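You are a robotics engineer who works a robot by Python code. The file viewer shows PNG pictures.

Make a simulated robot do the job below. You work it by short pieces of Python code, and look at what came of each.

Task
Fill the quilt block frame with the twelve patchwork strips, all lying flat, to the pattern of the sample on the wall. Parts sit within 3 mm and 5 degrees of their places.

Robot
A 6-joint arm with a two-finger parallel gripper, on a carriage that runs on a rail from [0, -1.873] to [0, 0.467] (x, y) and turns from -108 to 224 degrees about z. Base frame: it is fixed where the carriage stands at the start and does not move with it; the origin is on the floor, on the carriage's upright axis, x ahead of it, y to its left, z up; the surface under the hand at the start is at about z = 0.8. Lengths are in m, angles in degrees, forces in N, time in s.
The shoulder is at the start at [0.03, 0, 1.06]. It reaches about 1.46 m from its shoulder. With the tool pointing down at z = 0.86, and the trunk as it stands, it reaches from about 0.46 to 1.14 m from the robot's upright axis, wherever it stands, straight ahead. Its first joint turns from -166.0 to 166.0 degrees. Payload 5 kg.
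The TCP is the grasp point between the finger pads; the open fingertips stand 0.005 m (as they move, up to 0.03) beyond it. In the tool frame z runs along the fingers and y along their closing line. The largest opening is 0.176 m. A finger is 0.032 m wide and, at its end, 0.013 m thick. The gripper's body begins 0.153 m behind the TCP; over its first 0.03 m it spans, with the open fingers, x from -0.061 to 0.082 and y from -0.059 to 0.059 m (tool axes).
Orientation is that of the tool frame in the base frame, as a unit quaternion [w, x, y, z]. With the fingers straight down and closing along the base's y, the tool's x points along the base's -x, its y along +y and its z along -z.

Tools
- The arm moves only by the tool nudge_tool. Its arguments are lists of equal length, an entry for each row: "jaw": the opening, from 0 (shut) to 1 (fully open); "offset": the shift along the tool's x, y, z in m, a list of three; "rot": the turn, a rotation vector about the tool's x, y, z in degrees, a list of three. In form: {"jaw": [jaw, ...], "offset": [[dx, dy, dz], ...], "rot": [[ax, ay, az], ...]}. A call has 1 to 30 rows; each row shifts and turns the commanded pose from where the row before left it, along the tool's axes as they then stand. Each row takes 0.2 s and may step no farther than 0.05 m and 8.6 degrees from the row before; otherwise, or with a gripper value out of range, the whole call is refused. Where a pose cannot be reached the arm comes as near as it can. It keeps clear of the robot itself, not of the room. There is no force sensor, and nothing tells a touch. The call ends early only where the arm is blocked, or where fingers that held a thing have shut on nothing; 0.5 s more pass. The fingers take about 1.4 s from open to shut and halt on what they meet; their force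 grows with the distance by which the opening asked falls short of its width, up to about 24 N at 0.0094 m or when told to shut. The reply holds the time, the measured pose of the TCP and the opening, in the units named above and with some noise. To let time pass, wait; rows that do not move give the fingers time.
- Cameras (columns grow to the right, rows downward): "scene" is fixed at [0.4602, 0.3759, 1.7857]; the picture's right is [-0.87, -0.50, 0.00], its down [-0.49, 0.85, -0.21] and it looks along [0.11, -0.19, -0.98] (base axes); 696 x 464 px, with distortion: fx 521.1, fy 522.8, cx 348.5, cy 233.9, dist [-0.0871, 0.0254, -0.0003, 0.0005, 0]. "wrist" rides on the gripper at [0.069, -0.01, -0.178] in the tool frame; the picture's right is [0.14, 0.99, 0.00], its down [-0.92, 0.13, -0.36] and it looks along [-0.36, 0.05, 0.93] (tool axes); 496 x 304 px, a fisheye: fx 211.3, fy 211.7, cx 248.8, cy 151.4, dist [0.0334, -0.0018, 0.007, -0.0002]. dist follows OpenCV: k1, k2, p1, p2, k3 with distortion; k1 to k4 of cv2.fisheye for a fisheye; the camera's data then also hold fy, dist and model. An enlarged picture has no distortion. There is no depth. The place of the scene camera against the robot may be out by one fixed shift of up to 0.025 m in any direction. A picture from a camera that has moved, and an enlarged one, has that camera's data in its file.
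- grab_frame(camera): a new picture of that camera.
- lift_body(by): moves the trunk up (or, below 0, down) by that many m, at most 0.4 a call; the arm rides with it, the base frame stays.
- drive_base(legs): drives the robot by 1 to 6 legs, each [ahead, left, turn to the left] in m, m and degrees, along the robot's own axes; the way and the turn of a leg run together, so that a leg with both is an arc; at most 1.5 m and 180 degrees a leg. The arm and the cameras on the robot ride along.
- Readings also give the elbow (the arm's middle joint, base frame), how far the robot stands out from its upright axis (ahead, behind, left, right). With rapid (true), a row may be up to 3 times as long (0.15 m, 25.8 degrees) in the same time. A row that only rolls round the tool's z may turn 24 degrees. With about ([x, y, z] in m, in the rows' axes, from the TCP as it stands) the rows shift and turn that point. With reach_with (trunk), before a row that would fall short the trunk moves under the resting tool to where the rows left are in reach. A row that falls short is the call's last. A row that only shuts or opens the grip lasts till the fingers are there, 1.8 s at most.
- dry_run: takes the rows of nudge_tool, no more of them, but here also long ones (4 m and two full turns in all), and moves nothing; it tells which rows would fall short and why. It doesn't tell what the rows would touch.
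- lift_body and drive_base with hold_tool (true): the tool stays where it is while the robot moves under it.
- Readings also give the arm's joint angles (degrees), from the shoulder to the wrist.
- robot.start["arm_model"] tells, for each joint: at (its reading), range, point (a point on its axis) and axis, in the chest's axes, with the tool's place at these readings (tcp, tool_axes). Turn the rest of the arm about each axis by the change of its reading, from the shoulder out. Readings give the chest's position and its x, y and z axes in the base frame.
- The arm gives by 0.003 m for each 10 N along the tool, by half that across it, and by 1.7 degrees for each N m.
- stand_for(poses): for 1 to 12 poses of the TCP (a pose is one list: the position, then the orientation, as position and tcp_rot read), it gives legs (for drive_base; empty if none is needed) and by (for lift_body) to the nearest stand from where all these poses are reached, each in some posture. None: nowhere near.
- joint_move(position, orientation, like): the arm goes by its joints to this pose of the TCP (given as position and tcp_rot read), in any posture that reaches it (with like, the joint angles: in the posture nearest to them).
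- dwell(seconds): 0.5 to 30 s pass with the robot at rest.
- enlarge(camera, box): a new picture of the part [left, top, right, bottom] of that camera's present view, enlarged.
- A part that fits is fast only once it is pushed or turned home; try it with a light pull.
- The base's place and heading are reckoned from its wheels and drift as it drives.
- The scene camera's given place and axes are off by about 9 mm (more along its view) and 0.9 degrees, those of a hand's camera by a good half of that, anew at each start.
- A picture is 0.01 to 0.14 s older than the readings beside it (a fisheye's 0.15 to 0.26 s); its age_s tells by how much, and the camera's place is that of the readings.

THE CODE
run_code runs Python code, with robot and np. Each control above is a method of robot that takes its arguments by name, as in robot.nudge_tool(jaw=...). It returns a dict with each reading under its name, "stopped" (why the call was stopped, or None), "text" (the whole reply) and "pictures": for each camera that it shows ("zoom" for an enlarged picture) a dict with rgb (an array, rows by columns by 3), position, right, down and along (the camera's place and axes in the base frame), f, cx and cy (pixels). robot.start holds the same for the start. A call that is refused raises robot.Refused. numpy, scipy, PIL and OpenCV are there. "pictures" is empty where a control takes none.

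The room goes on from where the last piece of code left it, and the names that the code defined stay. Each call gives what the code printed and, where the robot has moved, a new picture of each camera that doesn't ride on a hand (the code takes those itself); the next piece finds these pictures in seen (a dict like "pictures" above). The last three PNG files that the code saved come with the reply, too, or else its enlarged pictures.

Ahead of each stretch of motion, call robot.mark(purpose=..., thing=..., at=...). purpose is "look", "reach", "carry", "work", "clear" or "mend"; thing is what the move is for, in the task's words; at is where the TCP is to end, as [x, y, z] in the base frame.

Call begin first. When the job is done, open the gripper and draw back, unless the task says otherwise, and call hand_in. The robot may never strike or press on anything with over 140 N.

Request:
begin()

```text
The code runs in /workdir/runs/start0.
time: 0.0
position: [0.579, 0.1044, 1.146]
tcp_rot: [-0.001, 0.0, 1.0, 0.0]
grip_width: 0.1761
joint angles: [-10.7, 8.3, 0.0, 114.5, 0.0, 57.1, 10.7]
elbow: [0.1641, 0.0245, 1.6975]
trunk travel left (down, up): [-0.027, 0.323]
robot x, y, heading: [0.0025, -0.0018, 0.0]
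stands out: [0.64, 0.247, 0.697, 2.103]
chest position: [-0.0002, 0.001, 1.0596]
chest axes: [[1.0, 0.0, 0.0], [0.0, 1.0, 0.0], [0.0, 0.0, 1.0]]
at 0 s; pictures: scene
```

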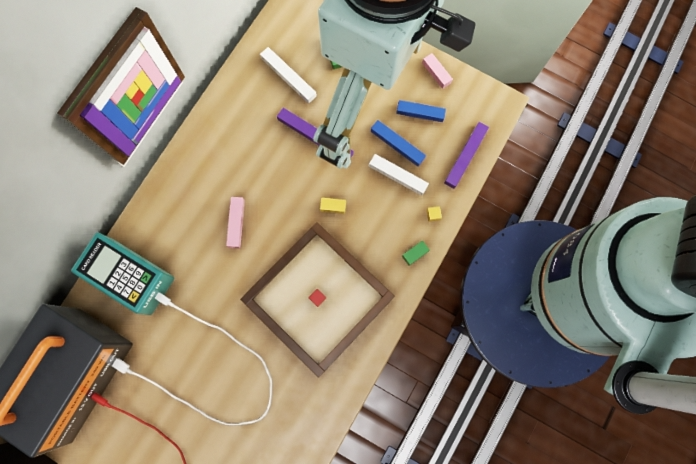

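```python
print(robot.start.keys())
print(robot.start['text'])
print(robot.start['arm_model'])
from PIL import Image
def sv(p,name): Image.fromarray(p['rgb']).save(name)
r=robot.enlarge(camera='scene',box=[40,0,220,180]); z1=r['pictures']['zoom']; print({k:v for k,v in z1.items() if k!='rgb'}, z1['rgb'].shape); sv(z1,'a.png')
r=robot.enlarge(camera='scene',box=[230,210,410,390]); z2=r['pictures']['zoom']; sv(z2,'b.png')
r=robot.grab_frame(camera='wrist'); w0=r['pictures']['wrist']; sv(w0,'c.png');print({k:v for k,v in w0.items() if k!='rgb'})
print({k:v for k,v in robot.start['pictures']['scene'].items() if k!='rgb'})
```

```text
dict_keys(['stopped', 'text', 'time', 'position', 'tcp_rot', 'grip_width', 'joint angles', 'elbow', 'trunk travel left (down, up)', 'robot x, y, heading', 'stands out', 'chest position', 'chest axes', 'pictures', 'arm_model'])
time: 0.0
position: [0.579, 0.1044, 1.146]
tcp_rot: [-0.001, 0.0, 1.0, 0.0]
grip_width: 0.1761
joint angles: [-10.7, 8.3, 0.0, 114.5, 0.0, 57.1, 10.7]
elbow: [0.1641, 0.0245, 1.6975]
trunk travel left (down, up): [-0.027, 0.323]
robot x, y, heading: [0.0025, -0.0018, 0.0]
stands out: [0.64, 0.247, 0.697, 2.103]
chest position: [-0.0002, 0.001, 1.0596]
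chest axes: [[1.0, 0.0, 0.0], [0.0, 1.0, 0.0], [0.0, 0.0, 1.0]]
{'at': [-10.74, 8.33, 0.0, 114.52, 0.0, 57.14, 10.74], 'range': [[-164.0, 164.0], [-84.0, 118.0], [0.0, 0.0], [2.0, 147.0], [-164.0, 164.0], [-115.0, 115.0], [-172.0, 172.0]], 'point': [[0.03, 0.0, -0.178], [0.03, 0.0, 0.0], [0.0578, 0.0053, 0.1928], [0.1663, 0.0258, 0.6362], [0.3145, 0.054, 0.5924], [0.5785, 0.104, 0.4188], [0.5785, 0.104, 0.3488]], 'axis': [[0.0, 0.0, -1.0], [-0.1863, 0.9825, 0.0], [0.0, 0.0, 0.0], [-0.1863, 0.9825, 0.0], [0.8253, 0.1565, -0.5425], [-0.1863, 0.9825, 0.0001], [0.0, 0.0001, -1.0]], 'slides': [False, False, False, False, False, False, False], 'tcp': [0.5785, 0.104, 0.0858], 'tool_axes': [[-1.0, 0.0, 0.0], [0.0, 1.0, 0.0001], [0.0, 0.0001, -1.0]]}
{'position': array([0.4602, 0.3759, 1.7857]), 'right': array([-0.868 , -0.4966,  0.    ]), 'down': array([-0.4852,  0.848 , -0.2134]), 'along': array([ 0.106 , -0.1853, -0.977 ]), 'f': 1263.7, 'cx': 896.0, 'cy': 590.8, 'age_s': 0.133} (460, 696, 3)
{'position': array([0.5102, 0.095 , 1.3242]), 'right': array([-1.382e-01,  9.904e-01,  2.000e-04]), 'down': array([0.9232, 0.1288, 0.3622]), 'along': array([ 0.3587,  0.0501, -0.9321]), 'f': 211.3, 'cx': 248.8, 'cy': 151.4, 'fy': 211.7, 'dist': array([ 0.0334, -0.0018,  0.007 , -0.0002]), 'model': 'fisheye', 'age_s': 0.163}
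{'position': array([0.4602, 0.3759, 1.7857]), 'right': array([-0.868 , -0.4966,  0.    ]), 'down': array([-0.4852,  0.848 , -0.2134]), 'along': array([ 0.106 , -0.1853, -0.977 ]), 'f': 521.1, 'cx': 348.5, 'cy': 233.9, 'fy': 522.8, 'dist': array([-0.0871,  0.0254, -0.0003,  0.0005,  0.    ]), 'model': 'radial', 'age_s': 0.133}
at 0 s; pictures: a.png, b.png, c.png
```

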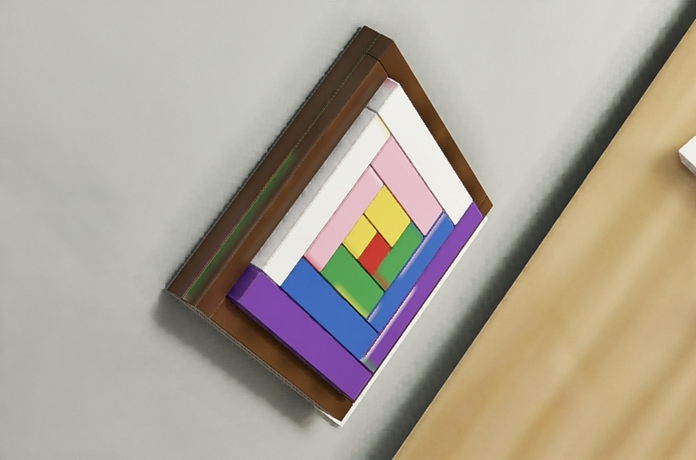

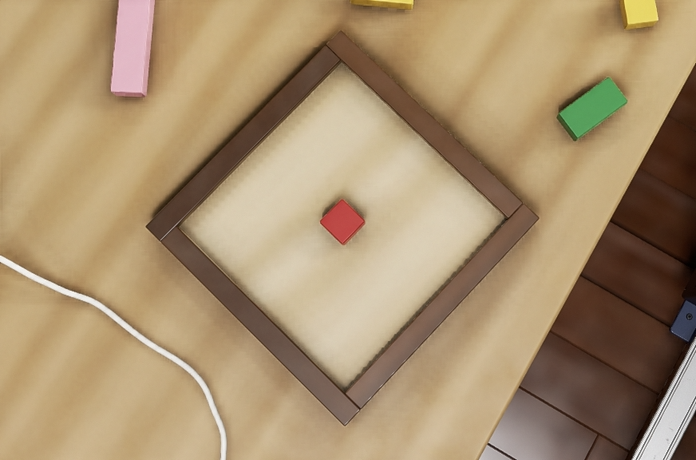

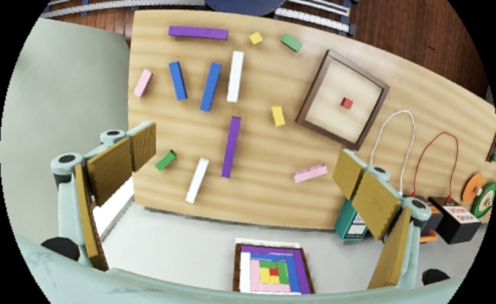

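```python
r=robot.enlarge(camera='wrist',box=[220,230,330,304]); z3=r['pictures']['zoom']; print({k:v for k,v in z3.items() if k!='rgb'}, z3['rgb'].shape); sv(z3,'a.png')
r=robot.enlarge(camera='wrist',box=[125,10,330,210]); z4=r['pictures']['zoom']; sv(z4,'b.png');print({k:v for k,v in z4.items() if k!='rgb'}, z4['rgb'].shape)
r=robot.enlarge(camera='scene',box=[70,15,190,170]); z5=r['pictures']['zoom']; sv(z5,'c.png')
print(r['text'])
```

```text
{'position': array([0.5102, 0.095 , 1.3242]), 'right': array([-1.382e-01,  9.904e-01,  2.000e-04]), 'down': array([0.9232, 0.1288, 0.3622]), 'along': array([ 0.3587,  0.0501, -0.9321]), 'f': 766.8, 'cx': 125.0, 'cy': -249.0, 'age_s': 0.163} (496, 496, 3)
{'position': array([0.5102, 0.095 , 1.3242]), 'right': array([-1.382e-01,  9.904e-01,  2.000e-04]), 'down': array([0.9232, 0.1288, 0.3622]), 'along': array([ 0.3587,  0.0501, -0.9321]), 'f': 398.8, 'cx': 308.5, 'cy': 360.4, 'age_s': 0.163} (496, 496, 3)
2.83 times; it has an f, cx and cy of its own
at 0 s; pictures: a.png, b.png, c.png
```

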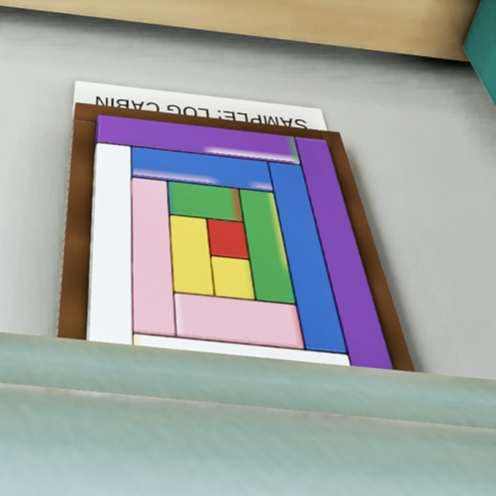

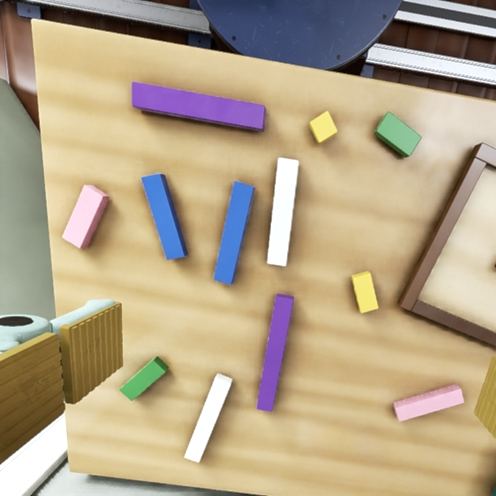

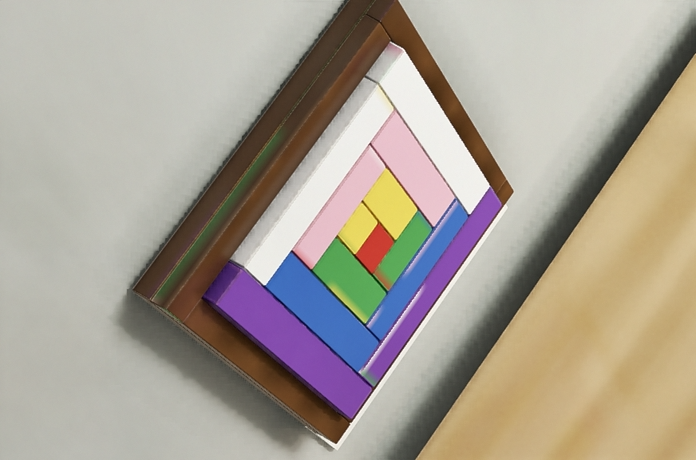

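```python
import cv2, pickle
from scipy.spatial.transform import Rotation as Rot
def zoom(cam,box):
    r=robot.enlarge(camera=cam,box=[int(b) for b in box]); p=r['pictures']['zoom']; p['cam']=cam; return p
za=zoom('wrist',[290,40,400,155]); sv(za,'a.png'); print(za['f'],za['cx'],za['cy'])
zb=zoom('scene',[350,90,510,200]); sv(zb,'b.png'); print(zb['f'],zb['cx'],zb['cy'])
zc=zoom('scene',[235,260,351,337]); sv(zc,'c.png'); print(zc['f'],zc['cx'],zc['cy'])
r=robot.grab_frame(camera='wrist'); print(r.keys(), r['text'])
```

```text
662.9 -130.7 471.5
2145.2 7.8 598.7
3088.7 679.6 -154.5
dict_keys(['stopped', 'text', 'taken', 'pictures']) taken
at 0 s; pictures: a.png, b.png, c.png
```

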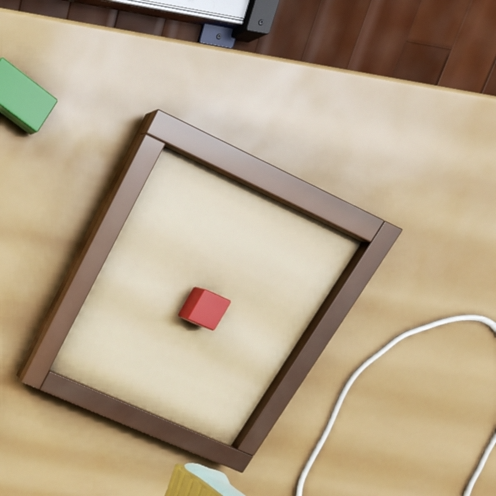

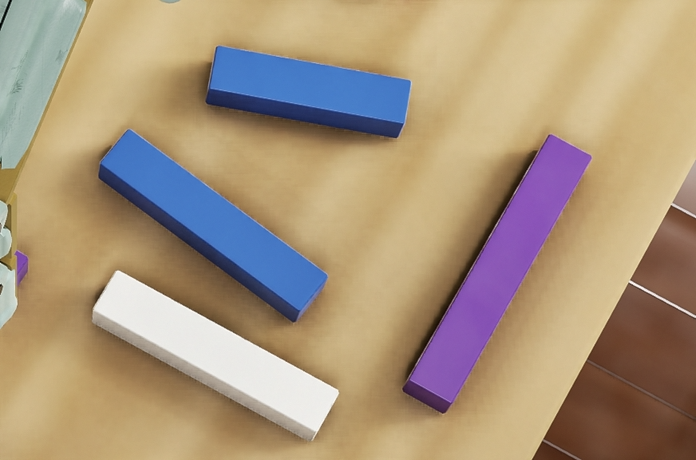

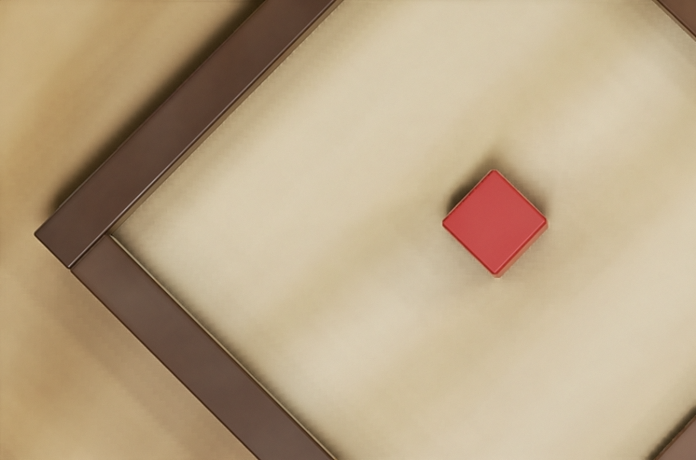

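```python
np.set_printoptions(precision=4,suppress=True,linewidth=160)
def camR(p):
    R=np.stack([p['right'],p['down'],p['along']],1); u,s,vt=np.linalg.svd(R); return u@vt
def ray(p,u,v):
    d=camR(p)@np.array([(u-p['cx'])/p['f'],(v-p['cy'])/p['f'],1]); return np.array(p['position']),d/np.linalg.norm(d)
def onz(p,u,v,z):
    o,d=ray(p,u,v); return o+d*(z-o[2])/d[2]
def tri(obs):
    A=np.zeros((3,3));b=np.zeros(3)
    for p,u,v in obs:
        o,d=ray(p,u,v);M=np.eye(3)-np.outer(d,d);A+=M;b+=M@o
    X=np.linalg.solve(A,b)
    return X,[np.linalg.norm(np.cross(X-ray(p,u,v)[0],ray(p,u,v)[1])) for p,u,v in obs]
# frame outer top corners
for a,b in [((539,217),(159,110)),((346,425),(402,231)),((147,227),(243,471)),((341,31),(24,384)),((342,221),(211,309))]:
    print(tri([(z2,*a),(za,*b)]))
for a,b in [((550,134),(132,83)),((592,157),(132,83))]:
    pass
print([onz(zb,*a,0.825) for a in [(550,134),(592,157),(449,403),(409,380)]])
print([onz(z4,*a,0.825) for a in [(132,83),(132,105),(264,106),(263,129)]])
```

```text
(array([0.4317, 0.2585, 0.8787]), [np.float64(0.0024770271886685306), np.float64(0.0024770271886685588)])
(array([0.4758, 0.4444, 0.8602]), [np.float64(0.003727802073690583), np.float64(0.0037278020736904935)])
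(array([0.6596, 0.4   , 0.8572]), [np.float64(0.008782430359617318), np.float64(0.008782430359617472)])
(array([0.6107, 0.2146, 0.8799]), [np.float64(0.007558936532941026), np.float64(0.007558936532940808)])
(array([0.5436, 0.3281, 0.876 ]), [np.float64(0.006559625046752082), np.float64(0.006559625046751734)])
[array([ 0.4516, -0.1345,  0.825 ]), array([ 0.4288, -0.1339,  0.825 ]), array([0.4318, 0.0099, 0.825 ]), array([0.4533, 0.0092, 0.825 ])]
[array([ 0.4165, -0.1064,  0.825 ]), array([ 0.4367, -0.1068,  0.825 ]), array([0.418 , 0.0338, 0.825 ]), array([0.4398, 0.0349, 0.825 ])]
at 0 s; pictures: none, as the robot has not moved
```

```python
ends={'P7':((132,94),(264,117)),'Y1':((314,132),(332,119)),'G2':((382,122),(415,144)),'K3':((94,189),(72,243)),'B4':((151,175),(174,259)),'B5':((243,183),(222,283)),'W5':((288,158),(277,265)),'Y2':((362,273),(369,311)),'P6':((284,296),(265,411)),'G3':((161,365),(125,396)),'W6':((223,379),(191,461)),'K4':((398,413),(463,395))}
objs={}
for k,(a,b) in ends.items():
    A=onz(z4,*a,0.825);B=onz(z4,*b,0.825);c=(A+B)/2;yaw=np.degrees(np.arctan2(*(B-A)[1::-1]))
    objs[k]=np.array([c[0],c[1],np.radians(yaw)]);print(k,c,round(yaw,1),np.linalg.norm(B-A))
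fc=[onz(za,*b,0.82) for b in [(159,110),(402,231),(243,471),(24,384)]];print(fc,[np.linalg.norm(fc[i]-fc[i-1]) for i in range(4)])
def proj_raw(p,X):
    X=np.atleast_2d(X); Y=(X-p['position'])@camR(p); x=Y[:,0]/Y[:,2]; y=Y[:,1]/Y[:,2]
    m=p.get('model')
    if m=='fisheye':
        r=np.hypot(Y[:,0],Y[:,1]); th=np.arctan2(r,Y[:,2]); k=p['dist']; td=th*(1+k[0]*th**2+k[1]*th**4+k[2]*th**6+k[3]*th**8); x=Y[:,0]/r*td;y=Y[:,1]/r*td
    elif m=='radial':
        k=p['dist']; r2=x*x+y*y; s=1+k[0]*r2+k[1]*r2**2; x,y=x*s+2*k[2]*x*y+k[3]*(r2+2*x*x),y*s+k[2]*(r2+2*y*y)+2*k[3]*x*y
    return np.stack([p['f']*x+p['cx'],p.get('fy',p['f'])*y+p['cy']],1)
s0=robot.start['pictures']['scene']
shots=[]
off=np.array([0.013,-0.026,0])
for k,o in objs.items():
    X=np.array([o[0],o[1],0.815])
    u,v=proj_raw(s0,X+off)[0]; p=zoom('scene',[max(u-66,0),max(v-44,0),u+66,v+44]); p['for']=k; p['stop']='scene'; shots.append(p)
    u,v=proj_raw(w0,X)[0]; p=zoom('wrist',[u-41,max(v-41,0),u+41,max(v-41,0)+82]); p['for']=k; p['stop']=0; shots.append(p)
def mosaic(ims,n,w,h):
    ims=[cv2.resize(i,(w,h),interpolation=cv2.INTER_AREA) for i in ims]
    while len(ims)%n: ims.append(np.zeros_like(ims[0]))
    return np.vstack([np.hstack(ims[i:i+n]) for i in range(0,len(ims),n)])
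Image.fromarray(mosaic([p['rgb'] for p in shots if p['cam']=='scene'],4,348,230)).save('a.png')
Image.fromarray(mosaic([p['rgb'] for p in shots if p['cam']=='wrist'],4,330,330)).save('b.png')
```

```text
P7 [ 0.4274 -0.0359  0.825 ] 89.3 0.1414757654789612
Y1 [0.4274 0.0995 0.825 ] 130.4 0.023117347047441127
G2 [0.4231 0.183  0.825 ] 68.8 0.043551651519015626
K3 [ 0.5591 -0.1666  0.825 ] -24.6 0.07095529899367935
B4 [ 0.5482 -0.0731  0.825 ] 16.9 0.09444652315228697
B5 [0.5557 0.009  0.825 ] -8.2 0.11890100343412677
W5 [0.5237 0.0658 0.825 ] 0.3 0.11885723950542895
Y2 [0.6013 0.1803 0.825 ] 21.2 0.04944682804460805
P6 [0.7034 0.0754 0.825 ] -2.6 0.16679515230810482
G3 [ 0.7633 -0.0989  0.825 ] -42.5 0.07300309728099062
W6 [ 0.8155 -0.0097  0.825 ] -15.6 0.1454517608758324
K4 [0.7438 0.3    0.825 ] 115.8 0.0924756603778943
[array([0.4186, 0.2792, 0.82  ]), array([0.4688, 0.474 , 0.82  ]), array([0.6617, 0.424 , 0.82  ]), array([0.6155, 0.231 , 0.82  ])] [np.float64(0.20266416439111523), np.float64(0.20110499094166975), np.float64(0.19922816750567932), np.float64(0.19848282670209916)]
at 0 s; pictures: a.png, b.png
```

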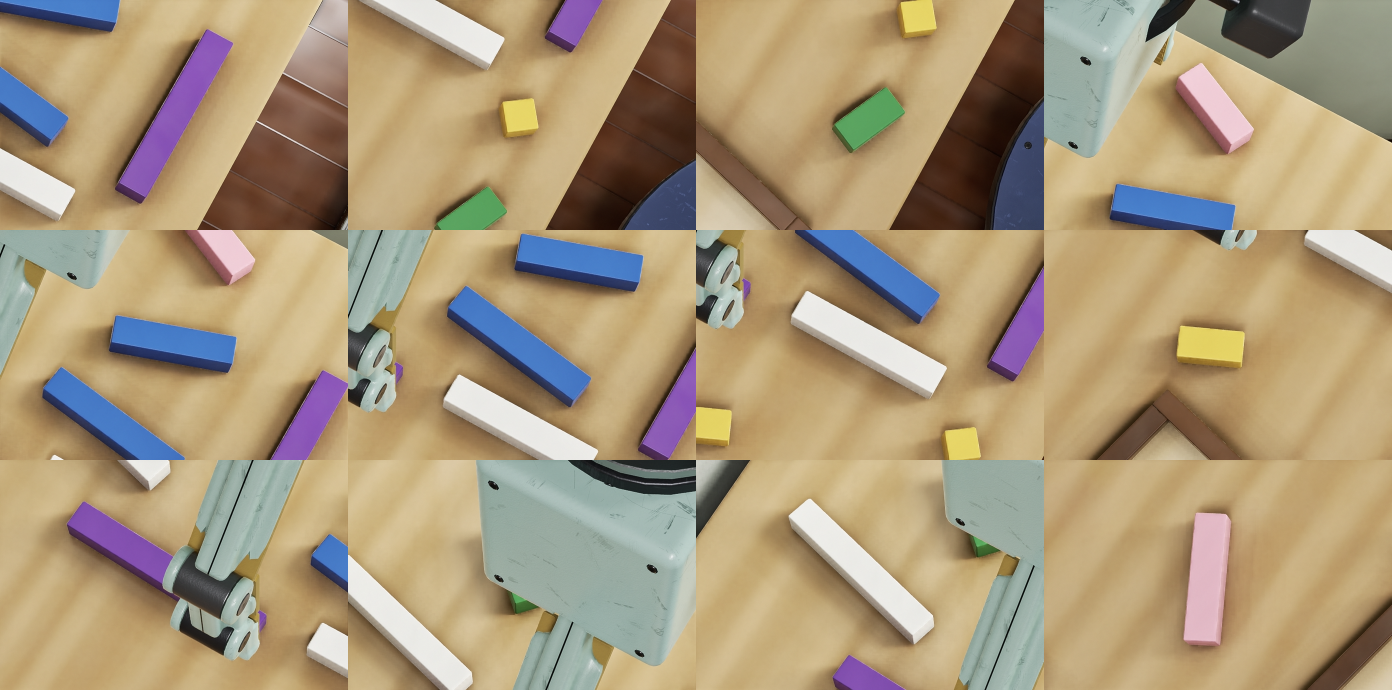

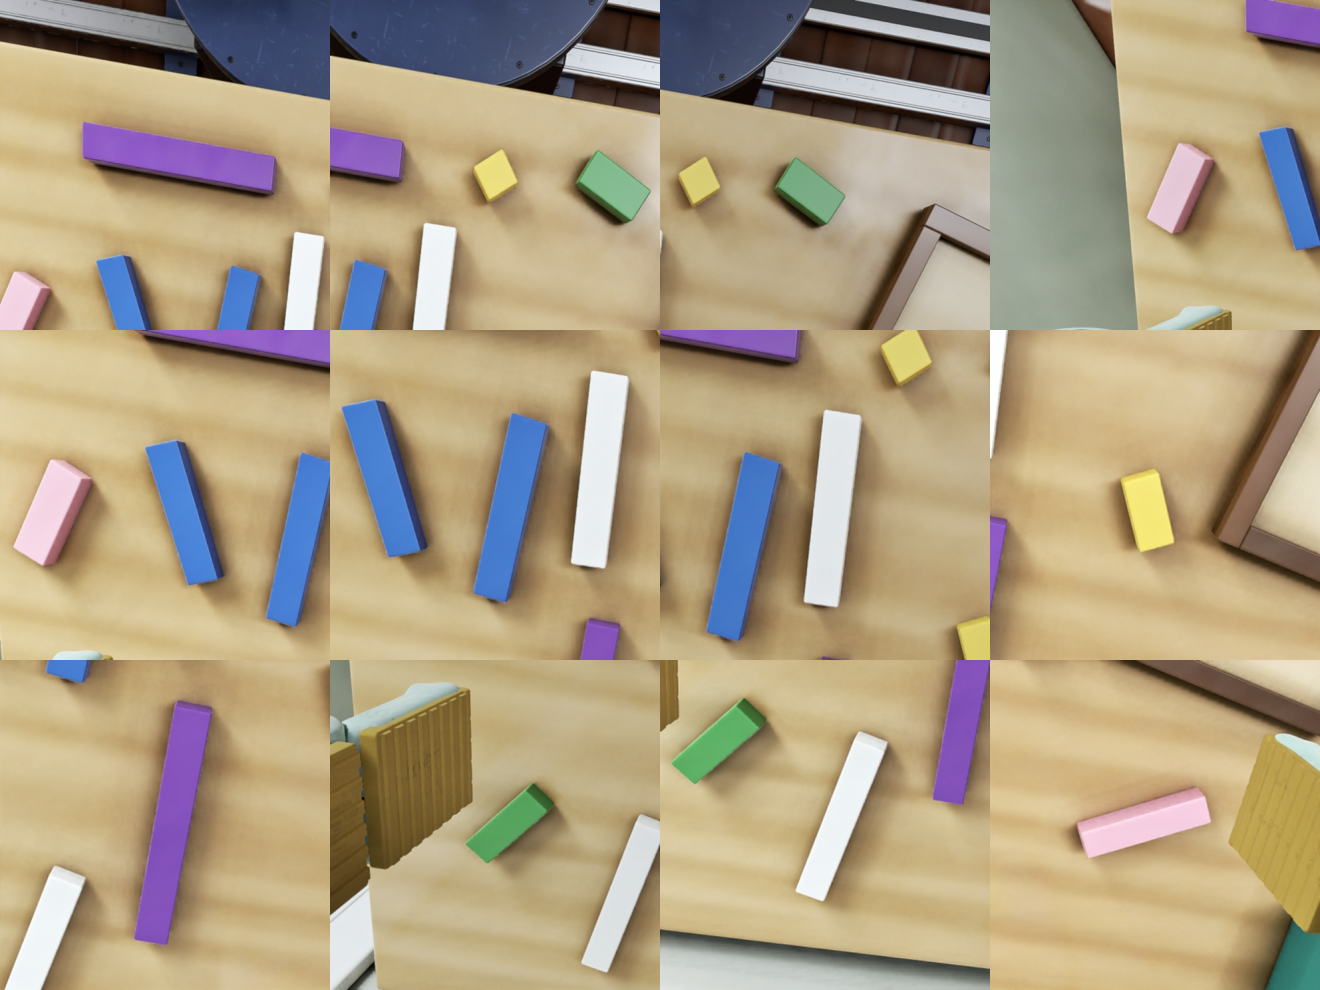

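```python
objs['P7'],objs['P6']=objs['P6'],objs['P7']
for p in shots:
    if p['for'] in('P6','P7'): p['for']={'P6':'P7','P7':'P6'}[p['for']]
src=r'''
import numpy as np, cv2
from scipy.spatial.transform import Rotation as Rot
from scipy.ndimage import map_coordinates, gaussian_filter1d
from PIL import Image
def Rz(a): c,s=np.cos(a),np.sin(a); return np.array([[c,-s,0],[s,c,0],[0,0,1.]])
def rv(v): return cv2.Rodrigues(np.asarray(v,float))[0]
def campose(P,p):
    R=p.setdefault('_R',None)
    if R is None: R=p['_R']=camR(p)
    t=np.array(p['position'],float)
    if p['cam']=='scene':
        return R@rv(P['sc'][3:]), t+P['sc'][:3]
    t=t+R@P['wc'][:3]; R=R@rv(P['wc'][3:])
    k='st%s'%p['stop']
    if k in P: t=t+P[k][:3]; R=rv(P[k][3:])@R
    return R,t
def pj(p,Rt,X):
    Y=(np.atleast_2d(X)-Rt[1])@Rt[0]; return np.stack([p['f']*Y[:,0]/Y[:,2]+p['cx'],p['f']*Y[:,1]/Y[:,2]+p['cy']],1),Y[:,2]
def boxof(P,k):
    pit,gap,H,r=P['dim']; zt=P['zt'][0]
    n=int(k[1]); o=P[k]
    z0=zt+(P['fd'][3] if (k[0]=='R' or '@' in k) else 0)
    if k[0]=='R': H=H+P['rh'][0]
    return np.array([o[0],o[1],z0+H/2]),Rz(o[2]),np.array([n*pit-gap,pit-gap,H])/2
EDG=[(ax,s1,s2) for ax in range(3) for s1 in(-1,1) for s2 in(-1,1)]
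def pts(P,k,L):
    if k=='F':
        a,b,h,fl=P['fd']; o=P['F']
        # L: ux,uy,which(0 inner,1 outer),top(1)/bottom(0)
        hs=np.where(L[:,2]>0,b,a); z=np.where(L[:,3]>0,h,np.where(L[:,2]>0,0,fl))+P['zt'][0]
        return np.stack([L[:,0]*hs,L[:,1]*hs,z],1)@Rz(o[2]).T+[o[0],o[1],0]
    c,R,h=boxof(P,k); return (L[:,:3]*(h-P['dim'][3]))@R.T+c
def edges(P,k,t):
    out=[]
    if k=='F':
        o=P['F']; a,b,h,fl=P['fd']; tl=Rz(o[2]).T@(t-[o[0],o[1],0])
        for ax in(0,1):
            for s in(-1,1):
                def E(w,top):
                    A=np.zeros(4);B=np.zeros(4);A[ax]=B[ax]=s;A[1-ax]=-1;B[1-ax]=1;A[2:]=B[2:]=(w,top);return A,B
                out.append((*E(1,0 if s*tl[ax]>b else 1),0))
                out.append((*E(0,0 if s*tl[ax]<a else 1),0))
                if (s*tl[ax]-b)/(t[2]-0.8)>0.15: out.append((*E(1,1),-1))
                if (a-s*tl[ax])/(t[2]-0.8)>0.15: out.append((*E(0,1),-1))
        return out
    c,R,h=boxof(P,k); tl=R.T@(t-c)
    for ax,s1,s2 in EDG:
        a1,a2=(ax+1)%3,(ax+2)%3
        v1=s1*tl[a1]>h[a1]; v2=s2*tl[a2]>h[a2]
        A=np.zeros(4);A[a1]=s1;A[a2]=s2;B=A.copy();A[ax]=-1;B[ax]=1
        if v1!=v2: out.append((A,B,1))
    return out
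def allboxes(P,keys):
    bs=[]
    for k in keys:
        if k=='F':
            a,b,h,fl=P['fd']; o=P['F']
            for i in range(4):
                R=Rz(o[2]+i*np.pi/2); bs.append((k,np.array([o[0],o[1],P['zt'][0]+h/2])+R@[(a+b)/2,0,0],R,np.array([(b-a)/2,b,h/2])))
        else: bs.append((k,*boxof(P,k)))
    return bs
def occl(X,t,bs,k,m=0.0012):
    oc=np.zeros(len(X),bool)
    for kk,c,R,h in bs:
        if kk==k: continue
        o=R.T@(t-c); d=(X-t)@R+1e-12; hh=h+m
        t1=(-hh-o)/d;t2=(hh-o)/d; tn=np.minimum(t1,t2).max(1); tf=np.maximum(t1,t2).min(1)
        oc|=(tn<tf)&(tn<1)&(tf>0)
    return oc
def lab(p):
    if '_lab' not in p:
        L=cv2.cvtColor(p['rgb'].astype(np.float32)/255,cv2.COLOR_RGB2Lab); p['_lab']=L
    return p['_lab']
def colok(k,c):
    L,a,b=c.T; k=k[0]
    if k=='Y': return (b>42)&(a<12)
    if k=='G': return (a<-14)
    if k=='K': return (a>7)&(b<17)&(b>-15)&(L>35)
    if k=='B': return (b<-14)&(a<0.62*-b)
    if k=='P': return (a>17)&(b<-8)
    if k=='W': return (np.hypot(a,b)<17)&(L>50)&(a>-5)
    if k=='R': return (a>28)&(b>8)
    return np.ones(len(c),bool)
def detect(P,p,rng_mm,keys=None):
    Rt=campose(P,p); Lb=lab(p); Hh,Ww=Lb.shape[:2]; res=[]
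    bs=allboxes(P,p['keys'])
    for k in (keys or p.get('use') or p['keys']):
        Ls=[];Q=[];N=[];S=[];Wt=[]
        cc=pj(p,Rt,pts(P,k,np.zeros((1,4))))
        if cc[1][0]<0.05: continue
        for A,B,sil in edges(P,k,Rt[1]):
            X2=pts(P,k,np.stack([A,B])); ln=np.linalg.norm(X2[1]-X2[0]); uv,z=pj(p,Rt,X2)
            if z.min()<0.03: continue
            d=uv[1]-uv[0]; lp=np.linalg.norm(d)
            if lp<9: continue
            n=int(np.clip(min(ln/0.003,lp/4),2,30)); m=min(0.3,0.003/ln); s=np.linspace(m,1-m,n)
            L=A+s[:,None]*(B-A); X=pts(P,k,L); q,z=pj(p,Rt,X); nr=np.array([-d[1],d[0]])/lp
            if nr@(q.mean(0)-cc[0][0])<0: nr=-nr
            e=(X2[1]-X2[0])/ln; n3=np.cross(e,X-Rt[1]); n3/=np.linalg.norm(n3,axis=1)[:,None]
            sc=np.abs((pj(p,Rt,X+n3*1e-3)[0]-q)@nr)*1e3
            q=q+nr*(sc*P['dim'][3]*(sil>0))[:,None]
            rg=max(2.5,rng_mm*1e-3*sc.mean()) if sil>=0 else max(2,min(rng_mm,1.2)*1e-3*sc.mean())
            rg=min(rg,60)
            ts=np.arange(-rg-4,rg+4.01,0.5); G=q[:,None,:]+ts[None,:,None]*nr
            ok=(G[...,0].min(1)>1)&(G[...,0].max(1)<Ww-2)&(G[...,1].min(1)>1)&(G[...,1].max(1)<Hh-2)&~occl(X,Rt[1],bs,k)
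            if 'mask' in p and ok.any():
                ok&=map_coordinates(p['mask'],[G[...,1],G[...,0]],order=0,mode='nearest').max(1)==0
            if ok.sum()<2: continue
            G=G[ok];L=L[ok];q=q[ok];sc=sc[ok]
            pr=np.stack([map_coordinates(Lb[...,c],[G[...,1],G[...,0]],order=1) for c in range(3)],-1)
            g=gaussian_filter1d(pr,1.6,axis=1,order=1)*2
            gm=np.sqrt((g**2*([1,.3,.3] if k=='F' else [.6,1,1])).sum(-1))
            gs=gm.copy()
            if k!='F':
                co=colok(k,pr.reshape(-1,3)).reshape(gm.shape); gs=gs*np.roll(co,6,1)
            elif sil==0:
                gs=gs*((g[...,0]>0) if A[2]>0 else (g[...,0]<0))
            gs[:,:8]=0;gs[:,-8:]=0
            i=np.clip(gs.argmax(1),1,len(ts)-2); j=np.arange(len(i)); y0,y1,y2=gm[j,i-1],gm[j,i],gm[j,i+1]
            good=(gs[j,i]>(1.5 if sil<0 else 3))&(y1>=y0)&(y1>=y2)
            tt=ts[i]+0.5*np.clip(0.5*(y0-y2)/(y0-2*y1+y2-1e-9),-.5,.5)
            if good.sum()<2: continue
            Ls.append(L[good]);Q.append((q+tt[:,None]*nr)[good]);N.append(np.tile(nr,(good.sum(),1)));S.append(np.stack([sc[good],np.full(good.sum(),sil>0)],1))
            Wt.append(np.full(good.sum(),np.sqrt(min(1,3/good.sum()))*(0.6 if k=='F' else 1)))
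        if Ls: res.append((p,k,np.vstack(Ls),np.vstack(Q),np.vstack(N),np.vstack(S),np.concatenate(Wt)))
    return res
def resid(P,ob,mm=False):
    p,k,L,Q,N,S,W=ob; q,z=pj(p,campose(P,p),pts(P,k,L))
    r=((q-Q)*N).sum(1)+S[:,0]*S[:,1]*P['dim'][3]
    return r/S[:,0]*1e3 if mm else r/np.hypot(0.4,S[:,0]*0.00012)
def solve(P,obs,PR,free=None,it=3,extra=None):
    free=list(free or P.keys()); idx={};n=0
    for k in free: idx[k]=n;n+=len(P[k])
    for _ in range(it):
        A=np.zeros((n,n));b=np.zeros(n)
        terms=[((lambda ob=ob:resid(P,ob)),[ob[1],'dim','zt','fd']+(['rh'] if ob[1][0]=='R' else [])+(['sc'] if ob[0]['cam']=='scene' else ['wc','st%s'%ob[0]['stop']]),ob[6]) for ob in obs]
        terms+=[((lambda f=f:np.atleast_1d(f(P))),ks,None) for f,ks in (extra or [])]
        for f,ks,W in terms:
            ks=[k for k in ks if k in idx]
            if not ks: continue
            r=f(); J=[];I=[]
            for k in ks:
                for j in range(len(P[k])):
                    P[k][j]+=1e-6;J.append((f()-r)/1e-6);P[k][j]-=1e-6;I.append(idx[k]+j)
            J=np.array(J).T; w=W**2/(1+(r/max(1.5,solve.c))**2) if W is not None else np.ones(len(r))
            A[np.ix_(I,I)]+=J.T@(J*w[:,None]); b[I]+=J.T@(w*r)
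        for k in free:
            m,s=PR.get(k,(P[k],np.ones(len(P[k]))*0.2)); I=np.arange(idx[k],idx[k]+len(P[k])); s=np.asarray(s,float)
            A[I,I]+=1/s**2; b[I]+=(P[k]-m)/s**2
        dx=np.linalg.solve(A,-b)
        for k in free: P[k]+=dx[idx[k]:idx[k]+len(P[k])]
    C=np.linalg.inv(A); sd=np.sqrt(np.diag(C))
    return {k:sd[idx[k]:idx[k]+len(P[k])] for k in free}
solve.c=1.5
def draw(P,p,obs=(),s=1,keys=None):
    im=cv2.resize(p['rgb'],None,fx=s,fy=s,interpolation=cv2.INTER_CUBIC); Rt=campose(P,p)
    for k in keys or p['keys']:
        for A,B,sil in edges(P,k,Rt[1]):
            if k=='F': X=pts(P,k,np.stack([A,B]))
            else:
                c,R,h=boxof(P,k); X=(np.stack([A,B])[:,:3]*h)@R.T+c
            uv,z=pj(p,Rt,X)
            if z.min()<0.03 or np.abs(uv).max()>5000: continue
            uv=((uv+.5)*s-.5)*16; cv2.line(im,tuple(int(x) for x in uv[0]),tuple(int(x) for x in uv[1]),(0,255,255),1,cv2.LINE_AA,4)
    for ob in obs:
        if ob[0] is p:
            for q in ob[3]: cv2.circle(im,tuple(int(x) for x in ((q+.5)*s-.5)*16),20,(255,0,0),-1,cv2.LINE_AA,4)
    return im
'''
exec(src)
P={k:v.copy() for k,v in objs.items()}
fcm=np.mean(fc,0)
P.update(F=np.array([fcm[0],fcm[1],np.radians(-14)]),R1=np.array([fcm[0],fcm[1],np.radians(-14)]),fd=np.array([0.084,0.1,0.016,0.002]),dim=np.array([0.0235,0.001,0.022,0.0008]),zt=np.array([0.803]),rh=np.array([0.]),sc=np.zeros(6),wc=np.zeros(6))
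d=np.radians(1)
PR={'sc':(np.zeros(6),[.018,.018,.02,.9*d,.9*d,.9*d]),'wc':(np.zeros(6),[.004,.004,.006,.5*d,.5*d,.5*d]),'zt':(np.array([0.8]),[0.005]),'dim':(P['dim'].copy(),[.002,.002,.01,.0003]),'fd':(P['fd'].copy(),[.01,.01,.01,.003]),'rh':(np.zeros(1),[.003])}
from scipy.optimize import least_squares
z2['cam']='scene';z4['cam']='wrist'
cor=[(zb,(500,268),[*P['P6'][:2],.825]),(zb,(310,84),[*P['B4'][:2],.825]),(zb,(214,218),[*P['B5'][:2],.825]),(zb,(216,349),[*P['W5'][:2],.825])]+[(z2,a,X) for a,X in zip([(539,217),(346,425),(147,227),(341,31)],fc)]
def f(x):
    P['sc']=x.copy(); return np.concatenate([(pj(p,campose(P,p),np.array(X))[0][0]-a)/2 for p,a,X in cor]+[x/PR['sc'][1]])
s=least_squares(f,np.zeros(6),x_scale=0.01);P['sc']=s.x.copy();print(s.x,s.fun)
keys0=list(objs)+['F','R1']
for p in (z2,zb,zc): p['stop']='scene'; p['for']='F'; shots.append(p)
for box in ([260,210,376,287],[290,255,406,332],[260,305,376,382]):
    p=zoom('scene',box);p['stop']='scene'; p['for']='F'; shots.append(p)
za['stop']=0;za['for']='F';shots.append(za)
for p in shots: p['keys']=keys0; p['use']=[p['for']] if p['for']!='F' else ['F','R1']
shots=[p for p in shots if not(p['cam']=='scene' and p['for']=='G3')]
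for rg,c,fr in [(8,12,keys0+['sc']),(6,6,keys0+['sc']),(4,3,None),(2.5,1.5,None),(1.5,1.5,None),(1.2,1.5,None)]:
    obs=sum([detect(P,p,rg) for p in shots],[]); solve.c=c; sd=solve(P,obs,PR,fr)
    print(rg,np.median(np.abs(np.concatenate([resid(P,o,True) for o in obs]))))
for k in P: print(k,P[k],sd[k])
Image.fromarray(mosaic([draw(P,p,obs) for p in shots if p['cam']=='scene'],4,464,306)).save('a.png')
Image.fromarray(mosaic([draw(P,p,obs) for p in shots if p['cam']=='wrist'],5,372,372)).save('b.png')
Image.fromarray(draw(P,za,obs,2)).save('c.png')
```

```text
[-0.0022  0.0243 -0.0001 -0.007   0.0098  0.0028] [-0.7907 -0.947  -0.0277  0.7326  0.7743 -0.3605  1.061  -0.523  -0.5292  0.9476 -0.8796 -0.3005  1.1979  0.1654 -1.4262  1.0389 -0.1245  1.3494 -0.0046
 -0.4462  0.6256  0.1812]
8 0.8365331769594477
6 0.5827737369057115
4 0.15418403194704688
2.5 0.11156932326214479
1.5 0.09385921431141067
1.2 0.09371409840026407
P7 [ 0.7089  0.073  -0.0626] [0.0045 0.0042 0.0076]
Y1 [0.4298 0.0981 2.2171] [0.0044 0.004  0.0118]
G2 [0.425  0.1822 1.1431] [0.0045 0.0041 0.0087]
K3 [ 0.5631 -0.1729 -0.4516] [0.0046 0.0053 0.0081]
B4 [ 0.5506 -0.0769  0.3283] [0.0044 0.0046 0.0079]
B5 [ 0.5583  0.0065 -0.1528] [0.0042 0.0042 0.0077]
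W5 [ 0.5264  0.0631 -0.0053] [0.0042 0.004  0.0077]
Y2 [0.6057 0.1795 0.4186] [0.0042 0.0041 0.0085]
P6 [ 0.4289 -0.0401  1.5528] [0.0046 0.0044 0.0076]
G3 [ 0.7698 -0.105  -0.7363] [0.0051 0.0052 0.008 ]
W6 [ 0.8227 -0.0127 -0.2745] [0.0053 0.0048 0.0075]
K4 [0.751  0.3004 2.0425] [0.005  0.0049 0.0078]
F [ 0.5439  0.3458 -0.246 ] [0.0045 0.0048 0.0076]
R1 [ 0.5423  0.3464 -0.2435] [0.0045 0.0048 0.0102]
fd [0.0841 0.1012 0.0136 0.0136] [0.001  0.0012 0.0006 0.0005]
dim [0.024  0.0006 0.0185 0.0014] [0.0003 0.0001 0.0003 0.0001]
zt [0.8011] [0.0048]
rh [-0.0012] [0.0005]
sc [ 0.0012  0.015  -0.0096 -0.0109  0.0092  0.0013] [0.0048 0.0052 0.0096 0.001  0.0018 0.0073]
wc [-0.0007 -0.0003  0.0005 -0.0041 -0.0024 -0.0023] [0.0039 0.0039 0.0052 0.0008 0.0028 0.007 ]
at 0 s; pictures: a.png, b.png, c.png
```

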